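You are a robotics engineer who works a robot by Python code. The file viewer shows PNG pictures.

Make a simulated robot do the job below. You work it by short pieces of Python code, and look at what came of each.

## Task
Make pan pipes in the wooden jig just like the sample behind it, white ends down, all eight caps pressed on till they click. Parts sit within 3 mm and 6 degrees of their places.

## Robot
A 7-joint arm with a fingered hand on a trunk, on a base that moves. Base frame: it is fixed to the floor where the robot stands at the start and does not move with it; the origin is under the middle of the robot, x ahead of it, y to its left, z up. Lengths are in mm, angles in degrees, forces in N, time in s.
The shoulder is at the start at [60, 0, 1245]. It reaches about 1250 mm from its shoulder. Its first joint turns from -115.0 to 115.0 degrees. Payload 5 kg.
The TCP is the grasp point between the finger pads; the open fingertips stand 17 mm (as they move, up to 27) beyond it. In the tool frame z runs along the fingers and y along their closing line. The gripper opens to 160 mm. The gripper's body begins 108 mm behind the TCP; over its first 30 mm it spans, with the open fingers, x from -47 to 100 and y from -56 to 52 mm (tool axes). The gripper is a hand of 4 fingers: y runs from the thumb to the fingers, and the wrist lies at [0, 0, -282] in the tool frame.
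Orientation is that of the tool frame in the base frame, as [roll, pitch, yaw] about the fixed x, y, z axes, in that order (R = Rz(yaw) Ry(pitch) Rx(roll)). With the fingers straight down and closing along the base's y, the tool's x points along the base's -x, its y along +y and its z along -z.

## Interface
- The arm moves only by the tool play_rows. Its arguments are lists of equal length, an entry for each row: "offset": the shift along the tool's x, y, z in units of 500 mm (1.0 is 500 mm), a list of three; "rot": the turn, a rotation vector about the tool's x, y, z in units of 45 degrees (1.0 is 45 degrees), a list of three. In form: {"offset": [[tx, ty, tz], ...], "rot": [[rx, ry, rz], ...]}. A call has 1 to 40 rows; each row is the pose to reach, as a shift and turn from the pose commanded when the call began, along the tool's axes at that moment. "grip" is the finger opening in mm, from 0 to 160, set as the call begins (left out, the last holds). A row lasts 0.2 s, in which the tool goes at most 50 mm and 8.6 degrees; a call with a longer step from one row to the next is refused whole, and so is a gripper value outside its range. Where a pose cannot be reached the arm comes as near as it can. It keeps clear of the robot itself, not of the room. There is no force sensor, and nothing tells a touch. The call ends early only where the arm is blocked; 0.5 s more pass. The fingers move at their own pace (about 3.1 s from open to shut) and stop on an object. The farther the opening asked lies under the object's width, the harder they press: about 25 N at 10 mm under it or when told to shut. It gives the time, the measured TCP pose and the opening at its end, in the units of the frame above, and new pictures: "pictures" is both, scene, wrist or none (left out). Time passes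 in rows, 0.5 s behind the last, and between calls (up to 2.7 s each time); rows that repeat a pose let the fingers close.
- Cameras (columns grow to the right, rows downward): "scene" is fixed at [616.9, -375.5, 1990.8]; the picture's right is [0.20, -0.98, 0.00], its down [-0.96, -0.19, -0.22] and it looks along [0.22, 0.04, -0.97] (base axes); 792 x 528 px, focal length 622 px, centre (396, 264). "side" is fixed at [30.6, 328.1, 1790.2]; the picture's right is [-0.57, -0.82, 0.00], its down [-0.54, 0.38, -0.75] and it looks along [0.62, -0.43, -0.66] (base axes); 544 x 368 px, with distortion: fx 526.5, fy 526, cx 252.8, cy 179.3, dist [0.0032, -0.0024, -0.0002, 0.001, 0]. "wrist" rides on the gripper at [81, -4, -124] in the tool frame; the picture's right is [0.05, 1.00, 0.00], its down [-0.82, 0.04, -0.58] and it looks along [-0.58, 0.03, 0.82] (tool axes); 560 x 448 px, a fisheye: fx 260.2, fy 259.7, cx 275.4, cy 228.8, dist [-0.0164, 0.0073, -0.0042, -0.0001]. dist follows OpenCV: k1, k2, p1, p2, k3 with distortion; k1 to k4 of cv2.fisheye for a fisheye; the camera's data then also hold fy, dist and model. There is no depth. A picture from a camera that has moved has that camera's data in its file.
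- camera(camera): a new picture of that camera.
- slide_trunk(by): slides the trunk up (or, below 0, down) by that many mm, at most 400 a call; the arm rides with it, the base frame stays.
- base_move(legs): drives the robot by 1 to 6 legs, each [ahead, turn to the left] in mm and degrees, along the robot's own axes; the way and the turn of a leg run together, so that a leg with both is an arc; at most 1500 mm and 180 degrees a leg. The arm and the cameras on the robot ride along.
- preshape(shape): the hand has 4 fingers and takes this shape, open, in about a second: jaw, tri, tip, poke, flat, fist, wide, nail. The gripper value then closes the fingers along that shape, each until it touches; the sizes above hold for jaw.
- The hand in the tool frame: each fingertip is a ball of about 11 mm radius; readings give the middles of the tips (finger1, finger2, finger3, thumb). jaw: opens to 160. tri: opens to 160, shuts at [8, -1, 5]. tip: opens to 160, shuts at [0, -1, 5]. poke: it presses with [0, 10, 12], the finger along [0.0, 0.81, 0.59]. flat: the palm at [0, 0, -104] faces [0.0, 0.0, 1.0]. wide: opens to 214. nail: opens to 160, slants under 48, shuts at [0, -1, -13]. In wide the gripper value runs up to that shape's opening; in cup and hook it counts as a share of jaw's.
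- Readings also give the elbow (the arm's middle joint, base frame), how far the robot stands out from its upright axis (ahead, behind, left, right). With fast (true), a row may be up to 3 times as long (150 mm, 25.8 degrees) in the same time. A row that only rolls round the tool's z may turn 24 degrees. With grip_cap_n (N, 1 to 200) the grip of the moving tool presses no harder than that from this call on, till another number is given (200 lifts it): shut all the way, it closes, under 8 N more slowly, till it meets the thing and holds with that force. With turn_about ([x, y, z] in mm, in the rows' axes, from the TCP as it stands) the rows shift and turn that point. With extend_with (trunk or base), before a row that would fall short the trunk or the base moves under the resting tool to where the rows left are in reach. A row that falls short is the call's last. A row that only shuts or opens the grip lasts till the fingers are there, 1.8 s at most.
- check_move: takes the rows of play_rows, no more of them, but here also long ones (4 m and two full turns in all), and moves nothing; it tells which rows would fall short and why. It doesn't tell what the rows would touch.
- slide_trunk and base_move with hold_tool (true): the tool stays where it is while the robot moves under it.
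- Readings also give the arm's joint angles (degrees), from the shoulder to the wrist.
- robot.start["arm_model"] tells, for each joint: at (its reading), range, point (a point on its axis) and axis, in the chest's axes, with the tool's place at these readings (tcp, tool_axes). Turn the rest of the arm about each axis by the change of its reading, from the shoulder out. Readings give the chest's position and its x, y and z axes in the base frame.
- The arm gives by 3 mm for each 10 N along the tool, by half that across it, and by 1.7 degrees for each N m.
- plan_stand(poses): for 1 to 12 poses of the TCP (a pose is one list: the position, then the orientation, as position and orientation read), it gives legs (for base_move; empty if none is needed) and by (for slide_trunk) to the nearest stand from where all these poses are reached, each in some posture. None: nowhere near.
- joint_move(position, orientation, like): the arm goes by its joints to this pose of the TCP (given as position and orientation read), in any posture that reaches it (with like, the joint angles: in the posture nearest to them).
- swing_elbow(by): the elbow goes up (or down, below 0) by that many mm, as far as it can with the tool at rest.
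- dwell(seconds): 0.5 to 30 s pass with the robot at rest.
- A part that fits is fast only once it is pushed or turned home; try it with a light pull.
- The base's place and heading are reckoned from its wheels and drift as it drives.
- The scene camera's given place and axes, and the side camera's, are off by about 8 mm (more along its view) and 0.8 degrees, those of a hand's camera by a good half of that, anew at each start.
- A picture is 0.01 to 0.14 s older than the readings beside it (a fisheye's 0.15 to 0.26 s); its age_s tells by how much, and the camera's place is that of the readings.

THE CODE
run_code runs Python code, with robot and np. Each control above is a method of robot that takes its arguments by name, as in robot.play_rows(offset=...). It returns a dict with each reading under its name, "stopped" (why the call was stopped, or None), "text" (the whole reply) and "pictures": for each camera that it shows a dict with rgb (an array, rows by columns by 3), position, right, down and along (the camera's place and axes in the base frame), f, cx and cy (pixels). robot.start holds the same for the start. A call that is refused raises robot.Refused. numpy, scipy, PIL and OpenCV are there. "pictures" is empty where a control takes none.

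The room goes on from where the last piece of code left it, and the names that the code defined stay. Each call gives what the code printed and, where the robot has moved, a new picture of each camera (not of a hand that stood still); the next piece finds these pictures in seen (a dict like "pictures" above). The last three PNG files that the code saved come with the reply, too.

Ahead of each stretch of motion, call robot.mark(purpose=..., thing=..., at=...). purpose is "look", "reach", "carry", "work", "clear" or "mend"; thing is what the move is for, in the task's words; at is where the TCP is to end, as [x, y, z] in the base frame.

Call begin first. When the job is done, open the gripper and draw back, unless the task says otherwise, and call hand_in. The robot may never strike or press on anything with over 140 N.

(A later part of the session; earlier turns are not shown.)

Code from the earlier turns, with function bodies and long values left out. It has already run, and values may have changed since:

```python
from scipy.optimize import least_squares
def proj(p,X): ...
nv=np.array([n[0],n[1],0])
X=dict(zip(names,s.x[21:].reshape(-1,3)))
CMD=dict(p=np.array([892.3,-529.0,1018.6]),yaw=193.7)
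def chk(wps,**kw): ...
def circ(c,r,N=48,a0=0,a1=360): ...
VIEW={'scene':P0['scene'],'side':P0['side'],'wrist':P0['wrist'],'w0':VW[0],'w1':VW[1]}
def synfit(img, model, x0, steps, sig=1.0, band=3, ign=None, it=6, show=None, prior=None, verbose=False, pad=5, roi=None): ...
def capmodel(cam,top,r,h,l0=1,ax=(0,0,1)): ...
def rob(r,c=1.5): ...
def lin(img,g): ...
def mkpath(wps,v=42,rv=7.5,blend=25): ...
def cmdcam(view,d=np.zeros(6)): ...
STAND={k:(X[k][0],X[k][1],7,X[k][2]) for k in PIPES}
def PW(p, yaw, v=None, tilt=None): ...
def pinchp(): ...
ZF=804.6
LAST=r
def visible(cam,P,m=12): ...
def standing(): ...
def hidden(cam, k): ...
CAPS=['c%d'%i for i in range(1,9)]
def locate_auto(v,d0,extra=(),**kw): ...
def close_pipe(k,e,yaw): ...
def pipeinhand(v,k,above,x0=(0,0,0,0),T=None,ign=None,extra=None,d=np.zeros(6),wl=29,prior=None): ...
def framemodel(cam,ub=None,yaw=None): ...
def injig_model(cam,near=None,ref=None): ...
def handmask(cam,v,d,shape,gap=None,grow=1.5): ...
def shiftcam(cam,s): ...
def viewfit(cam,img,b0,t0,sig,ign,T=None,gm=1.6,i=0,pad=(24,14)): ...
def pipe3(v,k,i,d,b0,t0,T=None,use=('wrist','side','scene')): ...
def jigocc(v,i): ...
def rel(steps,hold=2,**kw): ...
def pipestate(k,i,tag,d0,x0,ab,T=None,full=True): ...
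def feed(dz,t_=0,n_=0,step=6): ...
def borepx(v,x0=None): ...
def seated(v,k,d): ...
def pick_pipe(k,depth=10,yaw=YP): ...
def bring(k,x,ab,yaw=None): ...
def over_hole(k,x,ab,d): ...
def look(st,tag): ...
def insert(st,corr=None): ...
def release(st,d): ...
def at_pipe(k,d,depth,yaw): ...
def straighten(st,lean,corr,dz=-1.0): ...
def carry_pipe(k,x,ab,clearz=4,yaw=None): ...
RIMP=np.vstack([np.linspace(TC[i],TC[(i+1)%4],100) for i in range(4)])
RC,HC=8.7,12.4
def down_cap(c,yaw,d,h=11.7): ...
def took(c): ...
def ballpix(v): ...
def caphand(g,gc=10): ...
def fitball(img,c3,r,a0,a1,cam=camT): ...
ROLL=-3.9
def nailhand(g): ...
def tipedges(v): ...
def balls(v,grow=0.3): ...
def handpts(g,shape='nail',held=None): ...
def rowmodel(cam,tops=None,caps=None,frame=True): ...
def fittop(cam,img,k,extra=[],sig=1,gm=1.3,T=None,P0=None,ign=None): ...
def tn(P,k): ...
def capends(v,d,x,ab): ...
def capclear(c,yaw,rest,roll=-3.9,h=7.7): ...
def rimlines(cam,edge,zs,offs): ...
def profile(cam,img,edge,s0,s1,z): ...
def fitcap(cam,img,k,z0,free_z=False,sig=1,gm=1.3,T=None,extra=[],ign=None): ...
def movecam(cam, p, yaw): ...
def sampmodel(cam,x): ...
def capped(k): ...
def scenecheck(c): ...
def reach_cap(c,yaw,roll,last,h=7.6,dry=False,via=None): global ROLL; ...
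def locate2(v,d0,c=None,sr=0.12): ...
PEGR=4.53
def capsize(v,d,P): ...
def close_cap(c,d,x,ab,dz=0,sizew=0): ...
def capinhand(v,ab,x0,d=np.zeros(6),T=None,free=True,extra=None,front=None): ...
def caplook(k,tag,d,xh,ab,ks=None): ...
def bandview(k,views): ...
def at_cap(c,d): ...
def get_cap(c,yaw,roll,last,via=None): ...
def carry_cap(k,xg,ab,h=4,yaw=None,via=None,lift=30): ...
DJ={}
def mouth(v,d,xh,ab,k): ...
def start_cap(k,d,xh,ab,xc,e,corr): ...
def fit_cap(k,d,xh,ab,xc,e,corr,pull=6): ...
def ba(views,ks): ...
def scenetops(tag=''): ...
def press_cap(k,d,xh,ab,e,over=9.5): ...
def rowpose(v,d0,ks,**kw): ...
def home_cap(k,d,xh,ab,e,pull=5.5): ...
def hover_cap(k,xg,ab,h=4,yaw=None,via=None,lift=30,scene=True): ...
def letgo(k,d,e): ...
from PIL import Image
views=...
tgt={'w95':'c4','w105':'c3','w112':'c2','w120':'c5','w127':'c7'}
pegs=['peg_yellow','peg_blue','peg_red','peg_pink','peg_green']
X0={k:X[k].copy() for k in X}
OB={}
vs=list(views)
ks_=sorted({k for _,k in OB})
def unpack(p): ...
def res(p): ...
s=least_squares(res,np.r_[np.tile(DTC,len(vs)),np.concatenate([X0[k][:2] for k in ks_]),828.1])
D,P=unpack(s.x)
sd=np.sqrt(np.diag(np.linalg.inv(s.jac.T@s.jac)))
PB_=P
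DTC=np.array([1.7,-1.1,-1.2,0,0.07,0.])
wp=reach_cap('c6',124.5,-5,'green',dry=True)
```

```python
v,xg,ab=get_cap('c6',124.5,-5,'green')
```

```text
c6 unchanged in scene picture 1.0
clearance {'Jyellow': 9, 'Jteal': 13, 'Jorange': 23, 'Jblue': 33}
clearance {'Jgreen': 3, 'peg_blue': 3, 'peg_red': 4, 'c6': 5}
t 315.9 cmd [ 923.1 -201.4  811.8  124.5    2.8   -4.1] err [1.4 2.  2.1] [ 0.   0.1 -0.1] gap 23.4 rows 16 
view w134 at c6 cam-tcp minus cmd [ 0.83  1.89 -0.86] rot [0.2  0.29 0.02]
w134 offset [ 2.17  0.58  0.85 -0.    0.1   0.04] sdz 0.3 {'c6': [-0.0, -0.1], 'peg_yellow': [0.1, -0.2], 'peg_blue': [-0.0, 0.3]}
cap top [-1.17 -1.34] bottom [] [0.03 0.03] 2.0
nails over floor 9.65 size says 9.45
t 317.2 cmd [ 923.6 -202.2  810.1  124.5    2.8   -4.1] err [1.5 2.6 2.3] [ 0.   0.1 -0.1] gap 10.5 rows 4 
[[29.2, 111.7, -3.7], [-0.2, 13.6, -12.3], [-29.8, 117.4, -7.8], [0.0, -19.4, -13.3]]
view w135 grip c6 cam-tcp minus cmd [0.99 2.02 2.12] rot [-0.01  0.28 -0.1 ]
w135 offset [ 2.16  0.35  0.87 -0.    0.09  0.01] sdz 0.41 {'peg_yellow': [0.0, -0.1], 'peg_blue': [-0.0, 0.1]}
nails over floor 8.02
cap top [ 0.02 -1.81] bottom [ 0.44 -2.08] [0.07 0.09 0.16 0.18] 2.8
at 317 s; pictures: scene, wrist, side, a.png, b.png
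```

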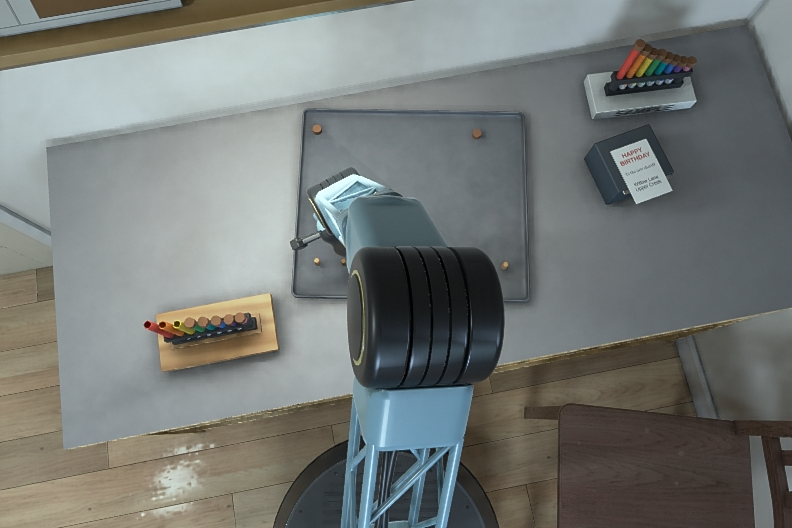

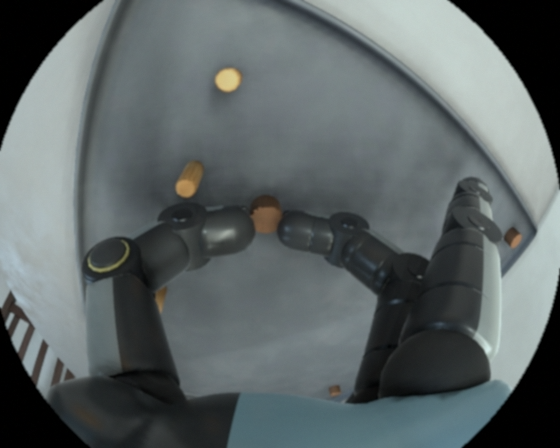

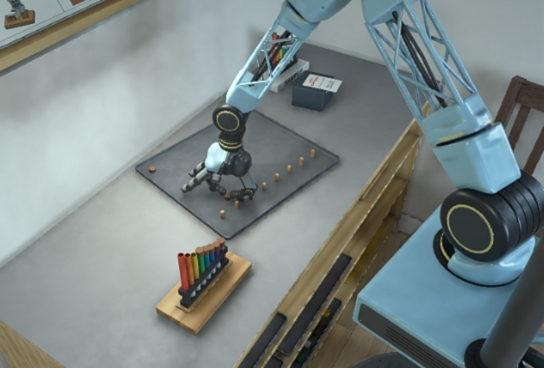

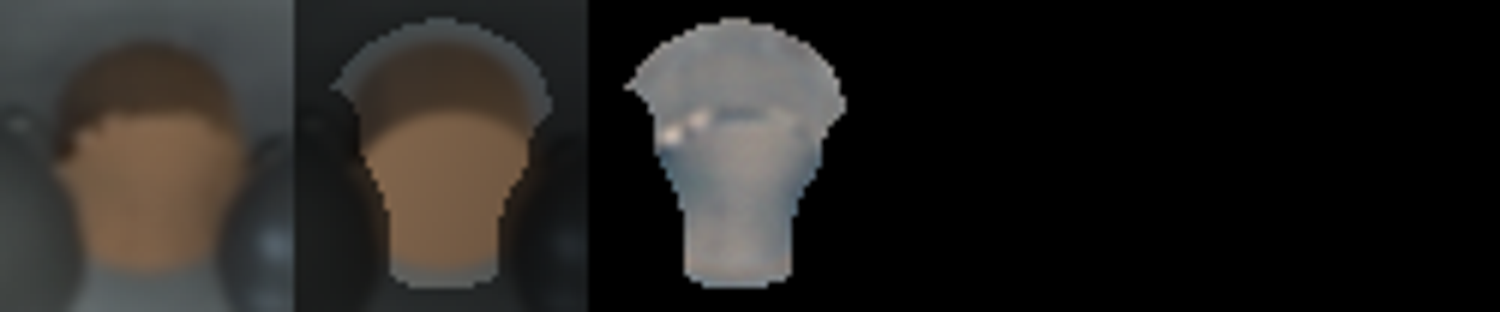

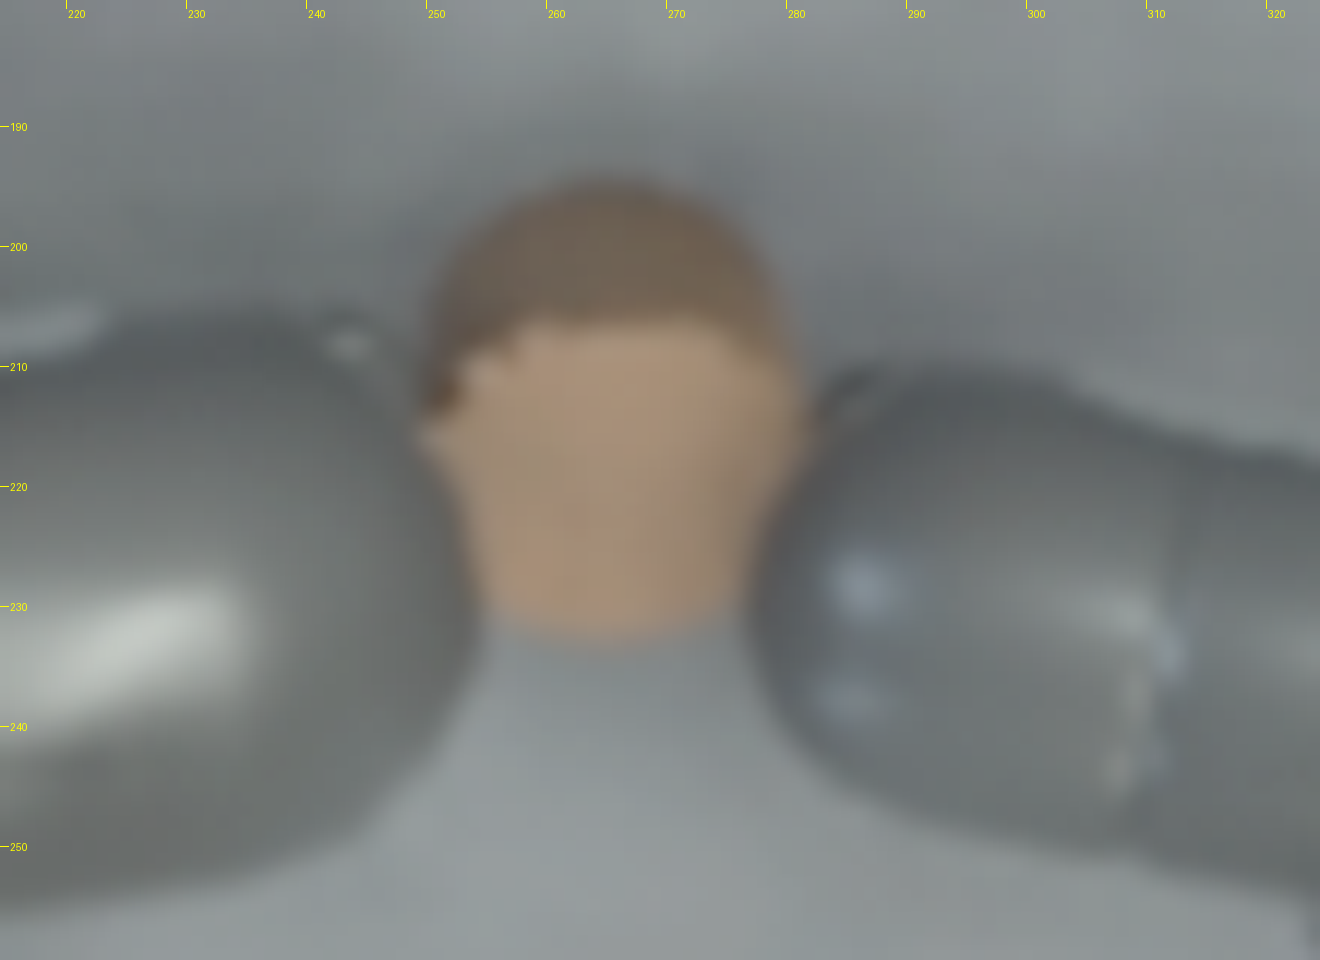

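```python
k='yellow'
v,d,xh,xc,e=hover_cap(k,xg,ab)
```

```text
scene {'red': [-1.4, 0.57], 'orange': [-0.34, -0.52], 'yellow': [0.39, -0.11], 'green': [0.12, -0.67], 'teal': [0.68, -0.72], 'blue': [0.58, -0.43], 'purple': [0.03, -0.07], 'pink': [0.72, 0.39]}
BA dz 0.73 scene [0.03 0.18] chi 0.25
{'red': [-1.4, 0.85], 'orange': [-0.27, -0.04], 'yellow': [0.5, 0.18]}
clearance {'Jred': 19, 'Jteal': 32, 'Jblue': 46, 'Jpink': 48}
clearance {'Jorange': 4, 'Jgreen': 9, 'Jred': 19, 'Jteal': 32}
t 321.0 cmd [683.8  27.  965.7 113.1   2.   -4.6] err [-0.7  0.9  1.9] [-0.2  0.1 -0.2] gap 9.5 rows 18 
view w136 yellow cap hover cam-tcp minus cmd [-0.92  1.71  0.02] rot [-0.08  0.23  0.12]
pose [ 0.77 -0.72  0.68 -0.08  0.03 -0.06] jig [ 0.33 -1.31  0.48] {'red': [0.0, -0.4], 'orange': [0.0, 0.4]}
MOUTH t,n,z [ 0.17 -0.32  4.49] gap 9.5
cap top [ 0.47 -1.69] bottom [ 0.71 -2.15] [0.13 0.12 0.16 0.09] 4.5
BA dz 0.78 scene [0.   0.09] chi 0.38
{'red': [-1.52, 0.65], 'orange': [-0.27, -0.23], 'yellow': [0.45, 0.0]}
MOUTH [ 0.06 -0.33  4.25]
xh [ 0.02 -1.95  0.33 -1.95]
at 321 s; pictures: scene, wrist, side, a.png, b.png, c.png
```

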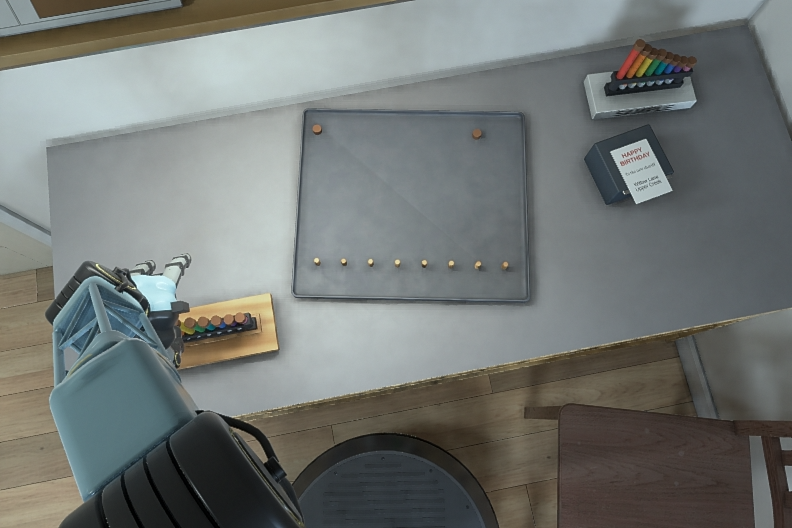

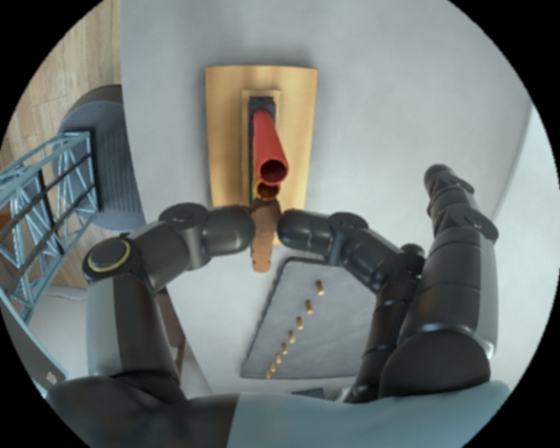

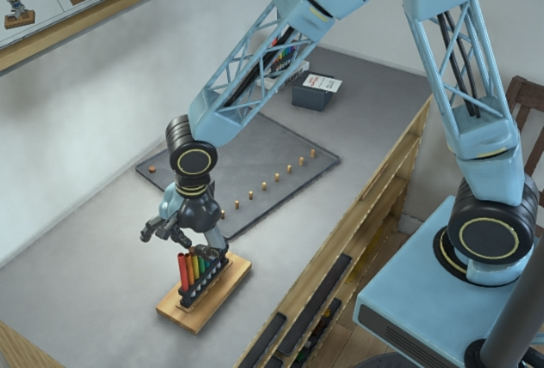

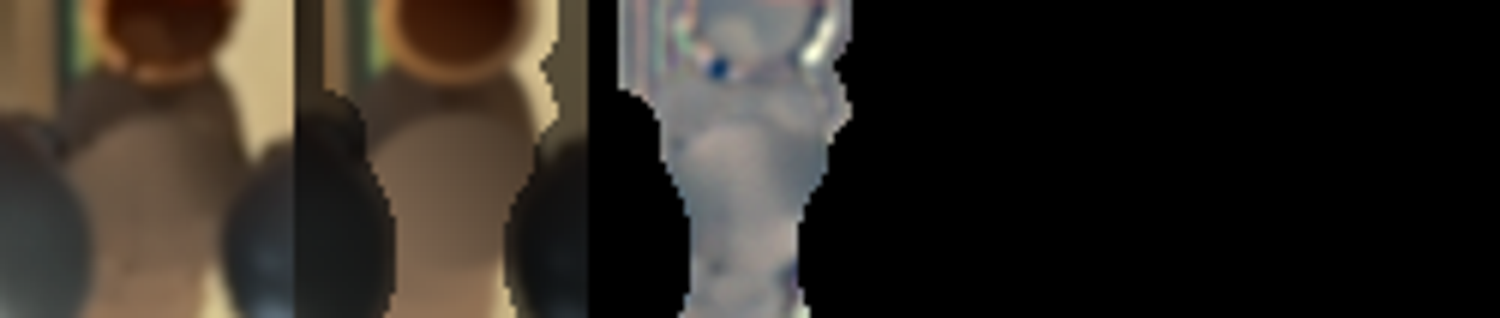

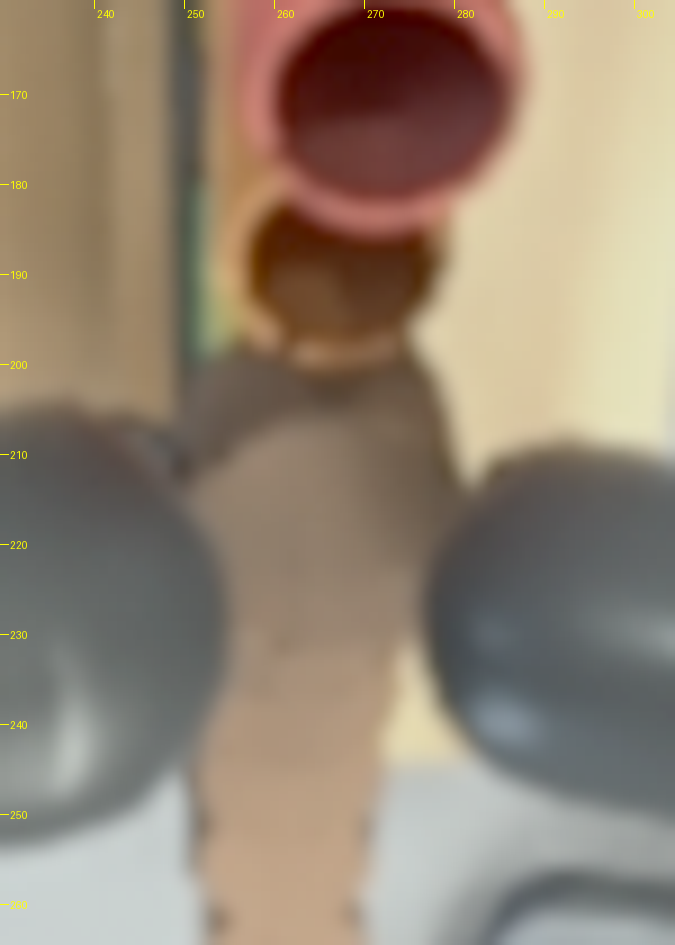

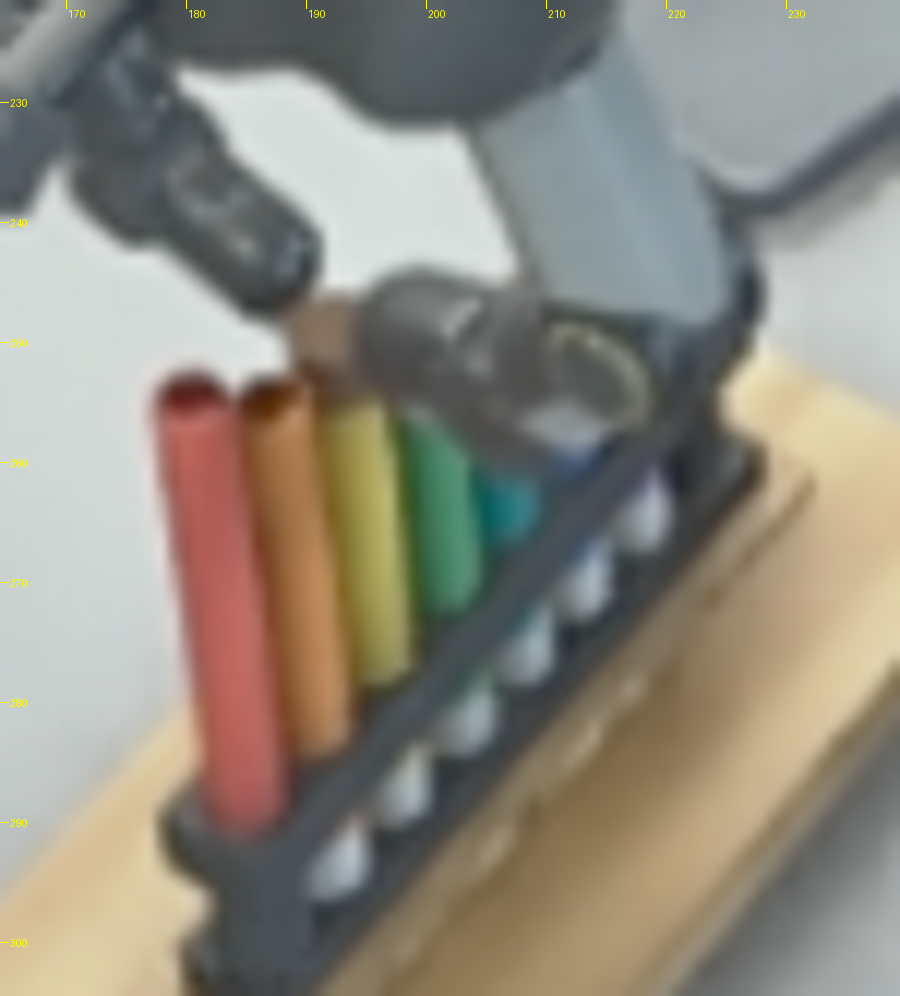

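```python
ok,v,d,xc,e=fit_cap(k,d,xh,ab,xc,e,(-0.15,0.4)); print(ok)
```

```text
t 322.3 cmd [684.2  27.  956.9 113.1   2.   -4.6] err [ 0.2  2.2 -1.7] [-0.2  0.1 -0.1] gap 9.5 rows 6 
view w137 yellow cap started cam-tcp minus cmd [-1.    3.1  -0.97] rot [-0.1   0.3   0.04]
pose [ 0.7  -0.81 -0.87 -0.04  0.07  0.03] jig [ 0.32 -1.12 -0.96] {'red': [0.1, -0.1], 'orange': [-0.0, 0.1]}
MOUTH t,n,z [ 0.02  0.15 -5.96] gap 9.5
cap top [-1.52 -3.26] bottom [ 0.36 -1.72] [0.16 0.17 0.27 0.07] 5.0
NOT SURE
False
at 322 s; pictures: scene, wrist, side, a.png, b.png, c.png
```

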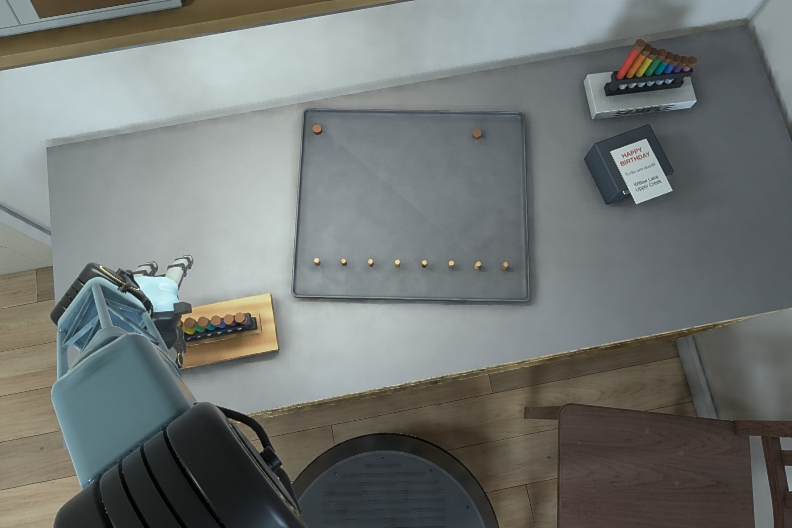

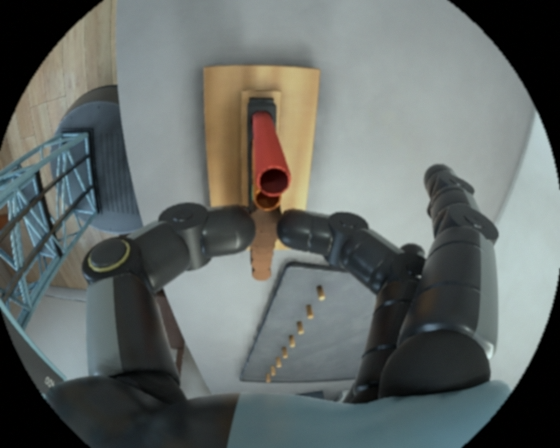

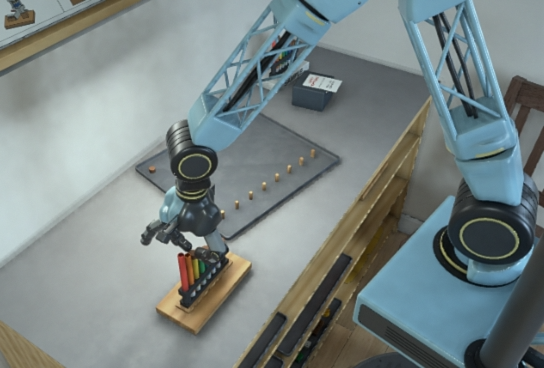

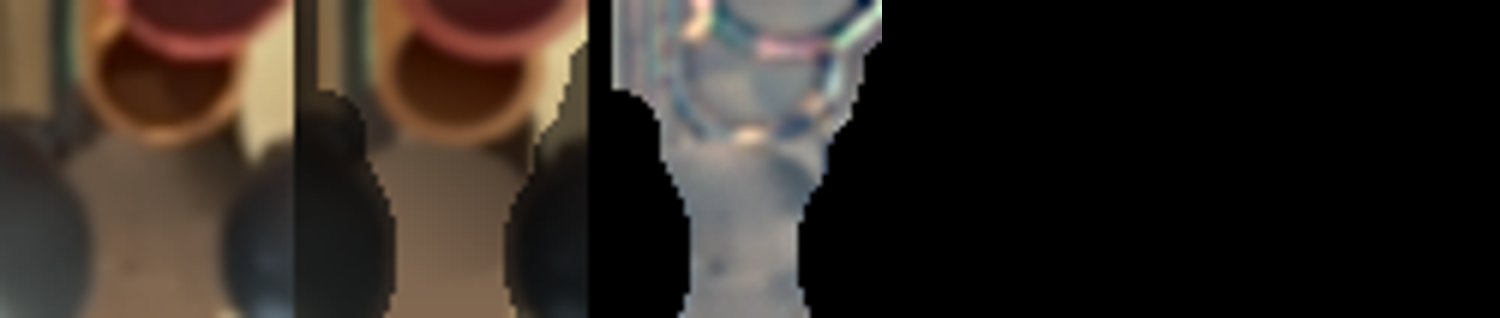

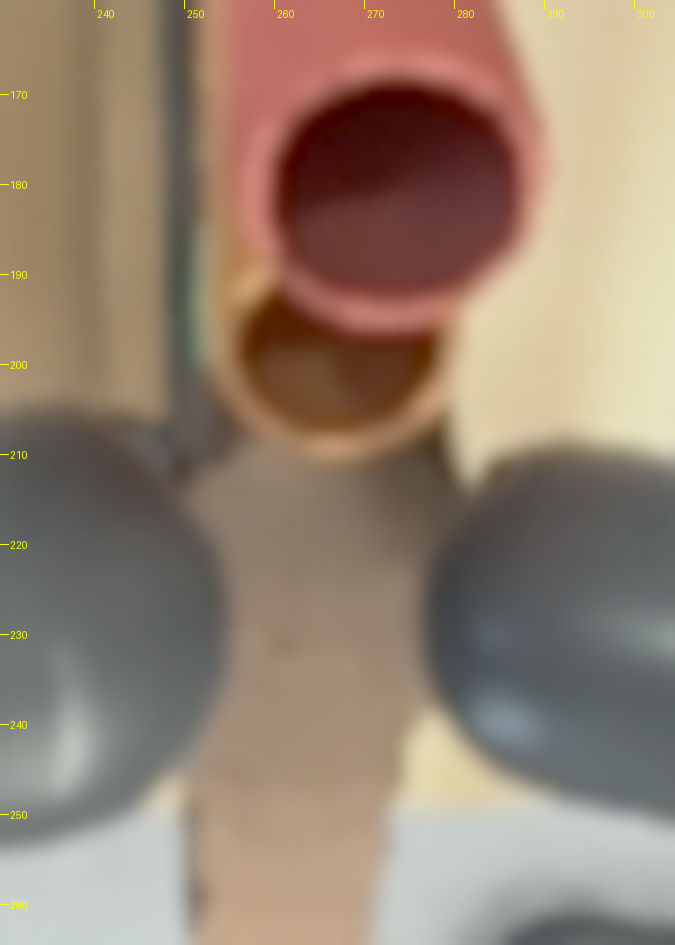

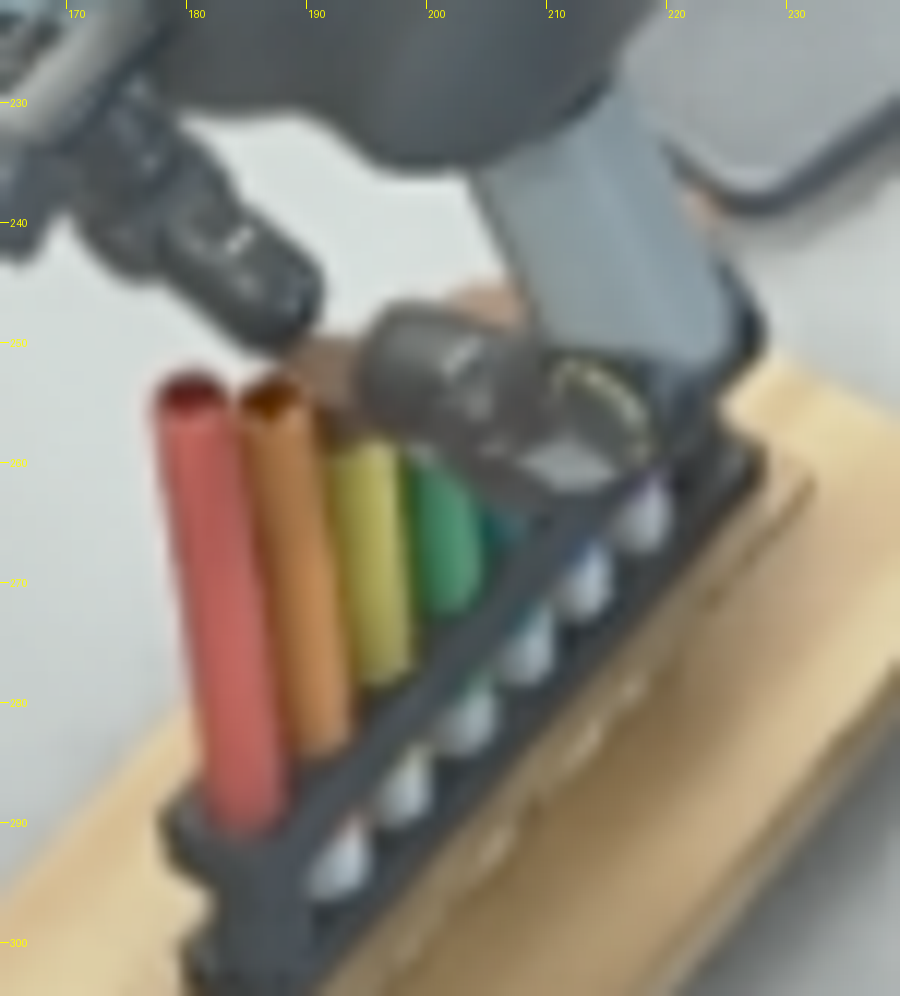

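```python
ok,v,d,xc,e=home_cap(k,d,xh,ab,e,6); print(ok)
```

```text
t 323.8 cmd [683.7  26.8 943.7 113.1   2.   -4.6] err [-0.8  3.9  8.8] [0.2 0.1 0.1] gap 8.8 rows 7 
view w138 yellow cap pressed cam-tcp minus cmd [0.02 3.7  7.34] rot [ 0.14 -0.02  0.1 ]
jig pose [1.23 0.71 8.07 0.03 0.07 0.14]
MOUTH t,n,z [  1.19   0.6  -10.17] gap 8.8
cap top [-0.47 -2.7 ] bottom [ 0.07 -1.1 ] [0.27 0.19 0.65 0.1 ] 6.2
arm gave 7.7 mm
t 325.2 cmd [684.2  27.  958.1 113.1   2.   -4.6] err [0.3 1.8 2.6] [-0.1  0.2 -0.1] gap 7.4 rows 6 
view w139 yellow cap pulled cam-tcp minus cmd [-0.06  2.44 -0.1 ] rot [-0.1   0.18  0.06]
jig pose [ 0.66 -0.94  0.31 -0.01  0.06  0.05]
MOUTH t,n,z [-0.11 -0.01 -3.56] gap 7.4
cap top [-1.01 -3.9 ] bottom [ 1.45 -1.72] [0.19 0.24 0.36 0.09] 5.7
band brightening 3.3
True
at 325 s; pictures: scene, wrist, side, b.png, c.png, a.png
```

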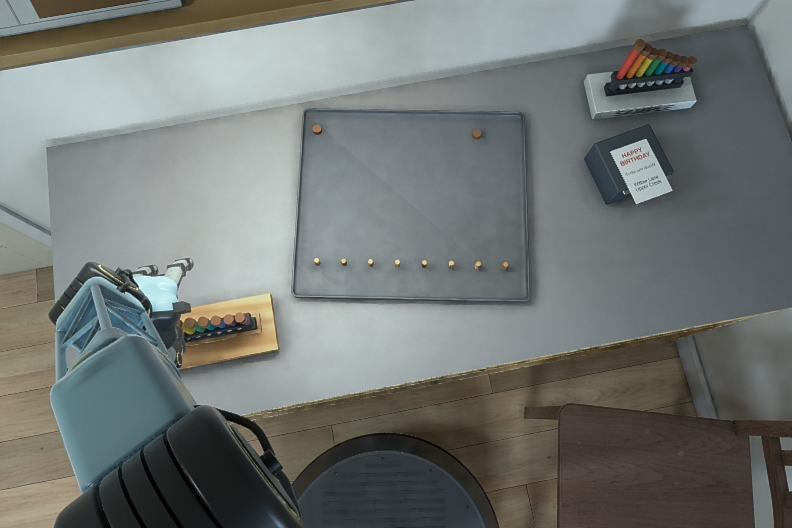

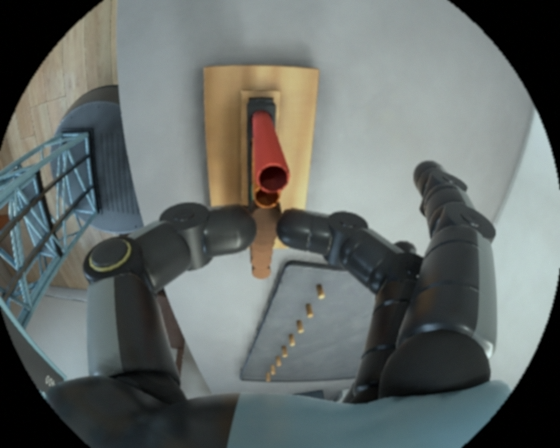

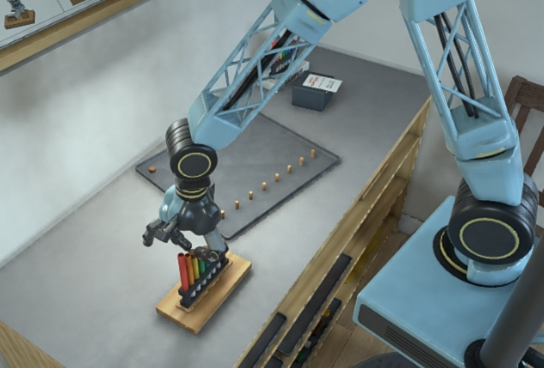

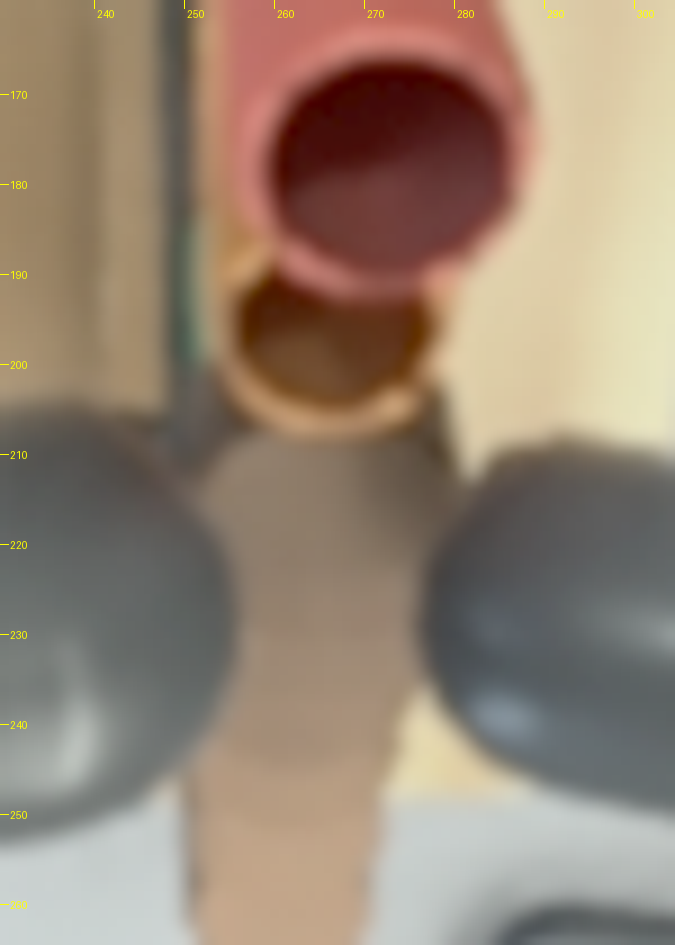

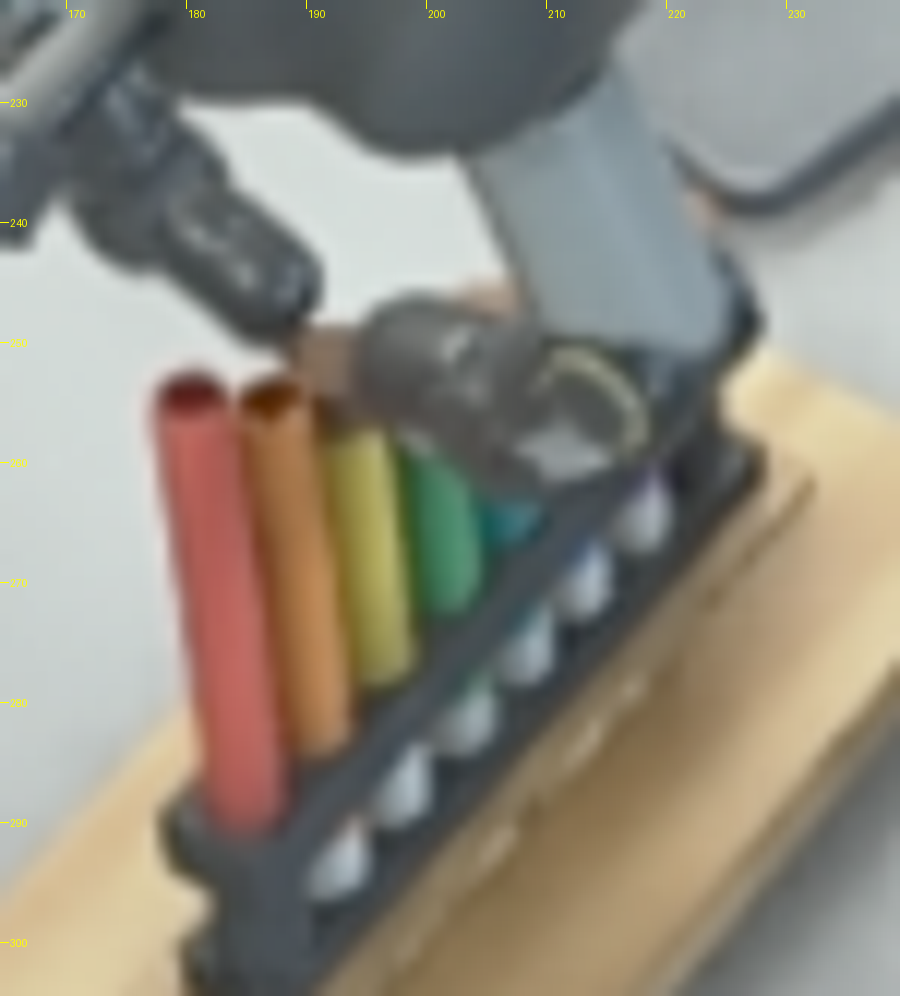

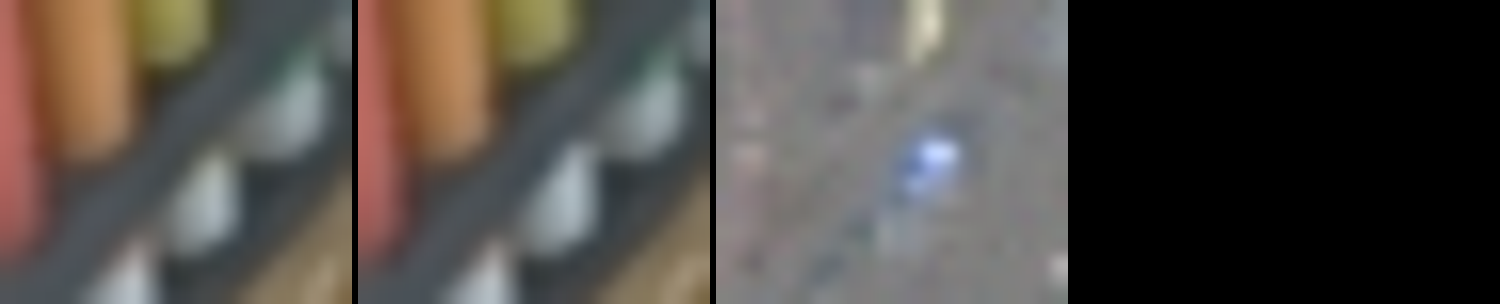

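```python
e[2]=-3.0 if e[2]<-3 else e[2]
v,d=letgo(k,d,e)
for c in CAPS:
    print(c,X[c].round(1))
    for yaw in range(40,260,10):
        print(yaw,[ (r_,float(np.round(capclear(c,yaw,CAPS,r_)[0],1)),capclear(c,yaw,CAPS,r_)[1]) for r_ in (-4,-5,-7)])
print(nv)
```

```text
t 325.8 cmd [684.2  27.  952.1 113.1   2.   -4.6] err [-0.1  3.   1.2] [-0.1  0.2  0. ] gap 7.5 rows 2 
t 327.5 cmd [684.2  27.  952.1 113.1   2.   -4.6] err [0.  3.4 1. ] [-0.1  0.2  0. ] gap 24.0 rows 2 
view w140 yellow cap released cam-tcp minus cmd [-0.53  3.74 -0.01] rot [-0.06  0.27  0.05]
pose [ 1.16 -0.08  0.57  0.02  0.08  0.04] jig [ 0.76 -0.22  0.62] {'red': [0.0, 0.1], 'orange': [0.0, -0.1]}
yellow cap if home [ 0.6  -0.7   4.08] [0.12 0.05] 5.3
c1 [1140.2  -83.2  817. ]
40 [(-4, -27.2, 'wall'), (-5, -26.6, 'wall'), (-7, -25.2, 'wall')]
50 [(-4, -30.3, 'wall'), (-5, -30.1, 'wall'), (-7, -29.6, 'wall')]
60 [(-4, -46.0, 'wall'), (-5, -45.7, 'wall'), (-7, -45.1, 'wall')]
70 [(-4, -58.7, 'wall'), (-5, -58.4, 'wall'), (-7, -57.6, 'wall')]
80 [(-4, -67.9, 'wall'), (-5, -67.5, 'wall'), (-7, -66.7, 'wall')]
90 [(-4, -73.4, 'wall'), (-5, -73.0, 'wall'), (-7, -72.1, 'wall')]
100 [(-4, -75.1, 'wall'), (-5, -74.6, 'wall'), (-7, -73.7, 'wall')]
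110 [(-4, -72.8, 'wall'), (-5, -72.3, 'wall'), (-7, -71.3, 'wall')]
120 [(-4, -74.4, 'wall'), (-5, -74.0, 'wall'), (-7, -72.9, 'wall')]
130 [(-4, -74.8, 'wall'), (-5, -74.3, 'wall'), (-7, -73.4, 'wall')]
140 [(-4, -71.2, 'wall'), (-5, -70.8, 'wall'), (-7, -69.9, 'wall')]
150 [(-4, -63.9, 'wall'), (-5, -63.5, 'wall'), (-7, -62.7, 'wall')]
160 [(-4, -52.9, 'wall'), (-5, -52.6, 'wall'), (-7, -51.9, 'wall')]
170 [(-4, -38.7, 'wall'), (-5, -38.4, 'wall'), (-7, -37.9, 'wall')]
180 [(-4, -21.6, 'wall'), (-5, -21.4, 'wall'), (-7, -21.1, 'wall')]
190 [(-4, -2.3, 'wall'), (-5, -2.2, 'wall'), (-7, -1.9, 'wall')]
200 [(-4, 1.6, 'rim'), (-5, 2.1, 'rim'), (-7, 3.1, 'rim')]
210 [(-4, 2.1, 'rim'), (-5, 2.6, 'rim'), (-7, 3.5, 'rim')]
220 [(-4, 3.0, 'rim'), (-5, 3.4, 'rim'), (-7, 1.3, 'wall')]
230 [(-4, -0.2, 'wall'), (-5, -1.2, 'wall'), (-7, -3.9, 'wall')]
240 [(-4, -3.6, 'wall'), (-5, -4.9, 'wall'), (-7, -8.6, 'wall')]
250 [(-4, -8.7, 'wall'), (-5, -9.2, 'wall'), (-7, -12.7, 'wall')]
c8 [1198.2 -407.1  816.9]
40 [(-4, -3.6, 'rim'), (-5, -2.6, 'rim'), (-7, 0.1, 'rim')]
50 [(-4, -7.2, 'rim'), (-5, -5.4, 'rim'), (-7, -1.8, 'rim')]
60 [(-4, -2.3, 'rim'), (-5, -1.3, 'rim'), (-7, 1.0, 'rim')]
70 [(-4, 11.9, 'rim'), (-5, 12.3, 'wall'), (-7, 13.0, 'wall')]
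80 [(-4, 2.7, 'wall'), (-5, 3.1, 'wall'), (-7, 3.9, 'wall')]
90 [(-4, -2.8, 'wall'), (-5, -2.4, 'wall'), (-7, -1.5, 'wall')]
100 [(-4, -4.5, 'wall'), (-5, -4.0, 'wall'), (-7, -3.0, 'wall')]
110 [(-4, -2.2, 'wall'), (-5, -1.7, 'wall'), (-7, -0.7, 'wall')]
120 [(-4, -3.8, 'wall'), (-5, -3.3, 'wall'), (-7, -2.3, 'wall')]
130 [(-4, -4.2, 'wall'), (-5, -3.7, 'wall'), (-7, -2.8, 'wall')]
140 [(-4, -0.6, 'wall'), (-5, -0.2, 'wall'), (-7, 0.7, 'wall')]
150 [(-4, -7.4, 'rim'), (-5, -5.5, 'rim'), (-7, -1.8, 'rim')]
160 [(-4, 5.3, 'rim'), (-5, 6.5, 'rim'), (-7, 8.3, 'rim')]
170 [(-4, 2.6, 'rim'), (-5, 3.2, 'rim'), (-7, 5.0, 'rim')]
180 [(-4, -7.4, 'rim'), (-5, -5.5, 'rim'), (-7, -1.8, 'rim')]
190 [(-4, 3.1, 'rim'), (-5, 3.8, 'rim'), (-7, 5.7, 'rim')]
200 [(-4, 21.6, 'rim'), (-5, 21.8, 'rim'), (-7, 21.2, 'rim')]
210 [(-4, 15.8, 'rim'), (-5, 15.3, 'rim'), (-7, 14.5, 'rim')]
220 [(-4, 9.7, 'rim'), (-5, 9.1, 'rim'), (-7, 7.9, 'rim')]
230 [(-4, 4.9, 'rim'), (-5, 4.2, 'rim'), (-7, 2.8, 'rim')]
240 [(-4, 1.9, 'rim'), (-5, 1.0, 'rim'), (-7, -0.7, 'rim')]
250 [(-4, 0.3, 'rim'), (-5, -0.5, 'rim'), (-7, -2.3, 'rim')]
[0.92352492 0.38353843 0.        ]
at 328 s; pictures: scene, wrist, side, c.png
```

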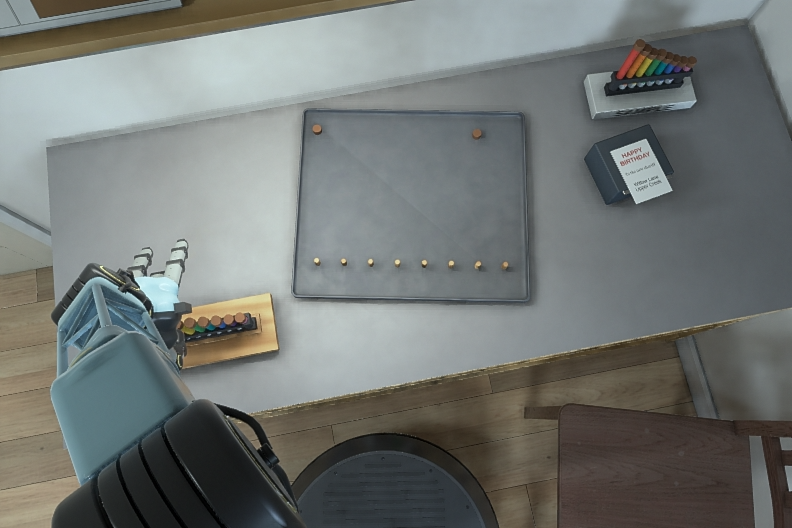

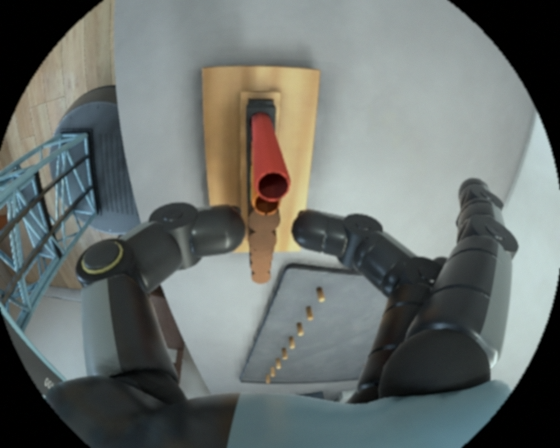

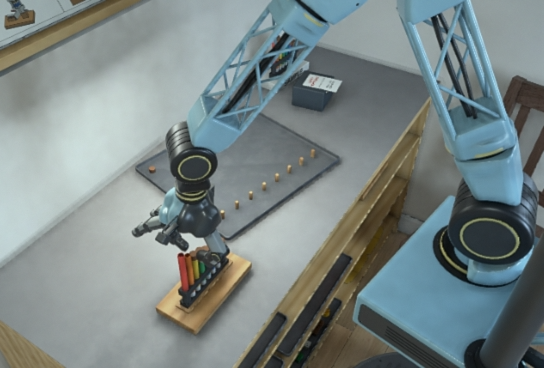

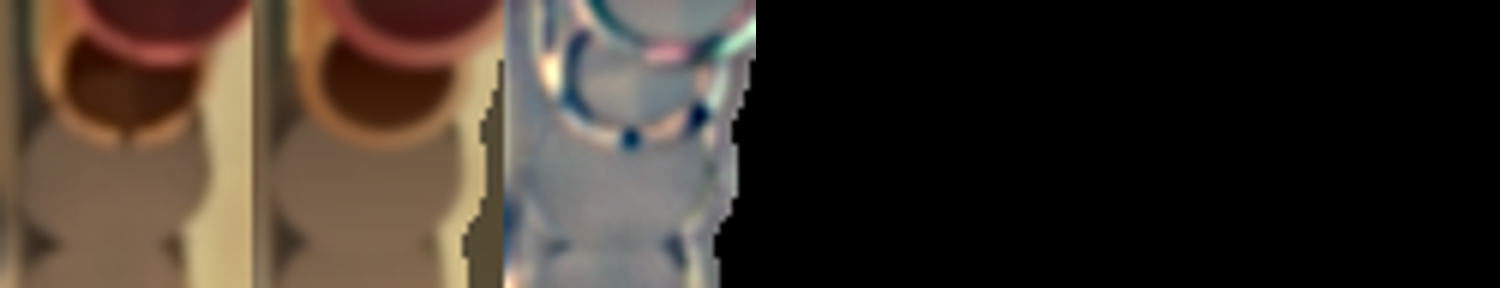

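```python
print(LAST['text'])
for c,yaw,roll in [('c8',71,-5),('c8',163,-5),('c8',202,-5),('c1',205,-6)]:
    ROLL0=ROLL; ROLL=roll
    g=np.r_[X[c][:2],ZF+7.6]-DTC[:3]; p0=pinchp(); y0=CMD['yaw']
    wp=[PW(p0+[0,0,22],y0,40),PW(g+[-150,0,90],yaw,48),PW(g+[0,0,30],yaw,48),PW(g,yaw,30)]
    print(c,yaw,len(mkpath(wp))); chk(wp); ROLL=ROLL0
```

```text
time_s: 327.5
position: [684.2, 30.4, 953.1]
orientation: [175.2, 0.0, 113.1]
finger_gap: 24.0
shape: nail
fingertips: [[29.0, 122.7, -14.0], [-0.1, 22.3, -12.4], [-30.0, 125.0, -14.4], [0.2, -23.8, -14.1]]
joint angles: [-16.9, 23.5, 23.4, 122.2, -21.0, 33.5, 46.0]
elbow: [516.5, -252.4, 1578.1]
joints allow a turn about the tool's z of: [200.0, -260.0]
trunk travel left (down, up): [-490.0, 500.0]
robot x, y, heading: [266.9, -405.2, 13.5]
stands out: [652.0, 310.0, 427.0, 350.0]
chest position: [265.3, -402.8, 1135.2]
chest axes: [[0.9719, 0.2354, -0.0001], [-0.2354, 0.9719, -0.0002], [0.0, 0.0002, 1.0]]
c8 71 19
every row is in reach
fingertips at the last pose, as now bent (base frame): [[1323.0, -417.0, 837.0], [1218.0, -413.0, 826.0], [1305.0, -475.0, 838.0], [1175.0, -398.0, 824.0]]
c8 163 19
every row is in reach
fingertips at the last pose, as now bent (base frame): [[1206.0, -277.0, 837.0], [1205.0, -382.0, 826.0], [1263.0, -293.0, 838.0], [1191.0, -426.0, 824.0]]
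c8 202 19
every row is in reach
fingertips at the last pose, as now bent (base frame): [[1124.0, -300.0, 837.0], [1189.0, -382.0, 826.0], [1179.0, -276.0, 838.0], [1206.0, -424.0, 824.0]]
c1 205 19
every row is in reach
fingertips at the last pose, as now bent (base frame): [[1061.0, 20.0, 839.0], [1130.0, -58.0, 827.0], [1114.0, 47.0, 840.0], [1150.0, -100.0, 824.0]]
at 328 s; pictures: scene, wrist, side
```

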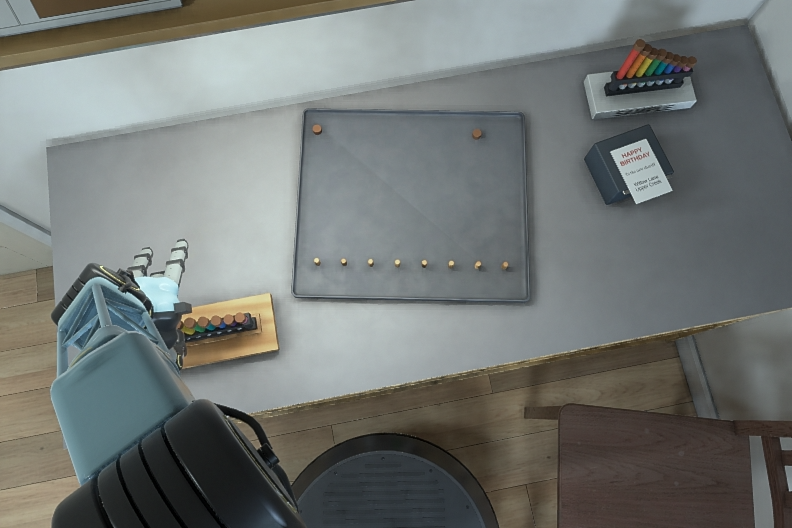

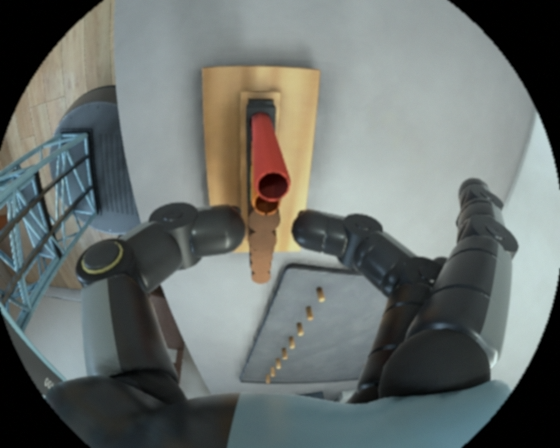

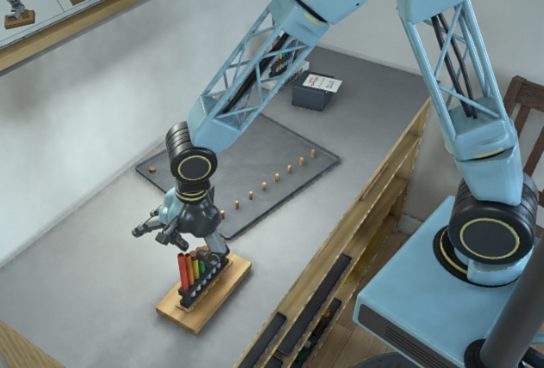

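```python
D['w134']=np.array([2.17,0.58,0.85,0,0.1,0.04]); tgt['w134']='c6'
for vv in tgt:
    r_,dz_=capsize(vv,D[vv],PB_[tgt[vv]]); print(vv,round(r_,3),round(dz_,2))
print(RIMP[::max(1,len(RIMP)//16)].round(0))
```

```text
w95 8.696 0.05
w105 8.59 1.46
w112 8.695 0.07
w120 8.594 1.42
w127 8.657 0.58
w134 8.691 0.12
[[1178.  -44.  815.]
 [1200. -157.  815.]
 [1222. -271.  815.]
 [1244. -384.  815.]
 [1265. -493.  815.]
 [1167. -512.  815.]
 [1069. -531.  815.]
 [ 970. -550.  815.]
 [ 876. -568.  815.]
 [ 854. -455.  815.]
 [ 832. -343.  815.]
 [ 810. -230.  815.]
 [ 788. -122.  815.]
 [ 887. -102.  815.]
 [ 985.  -82.  815.]
 [1084.  -63.  815.]]
at 328 s; pictures: none, as the robot has not moved
```

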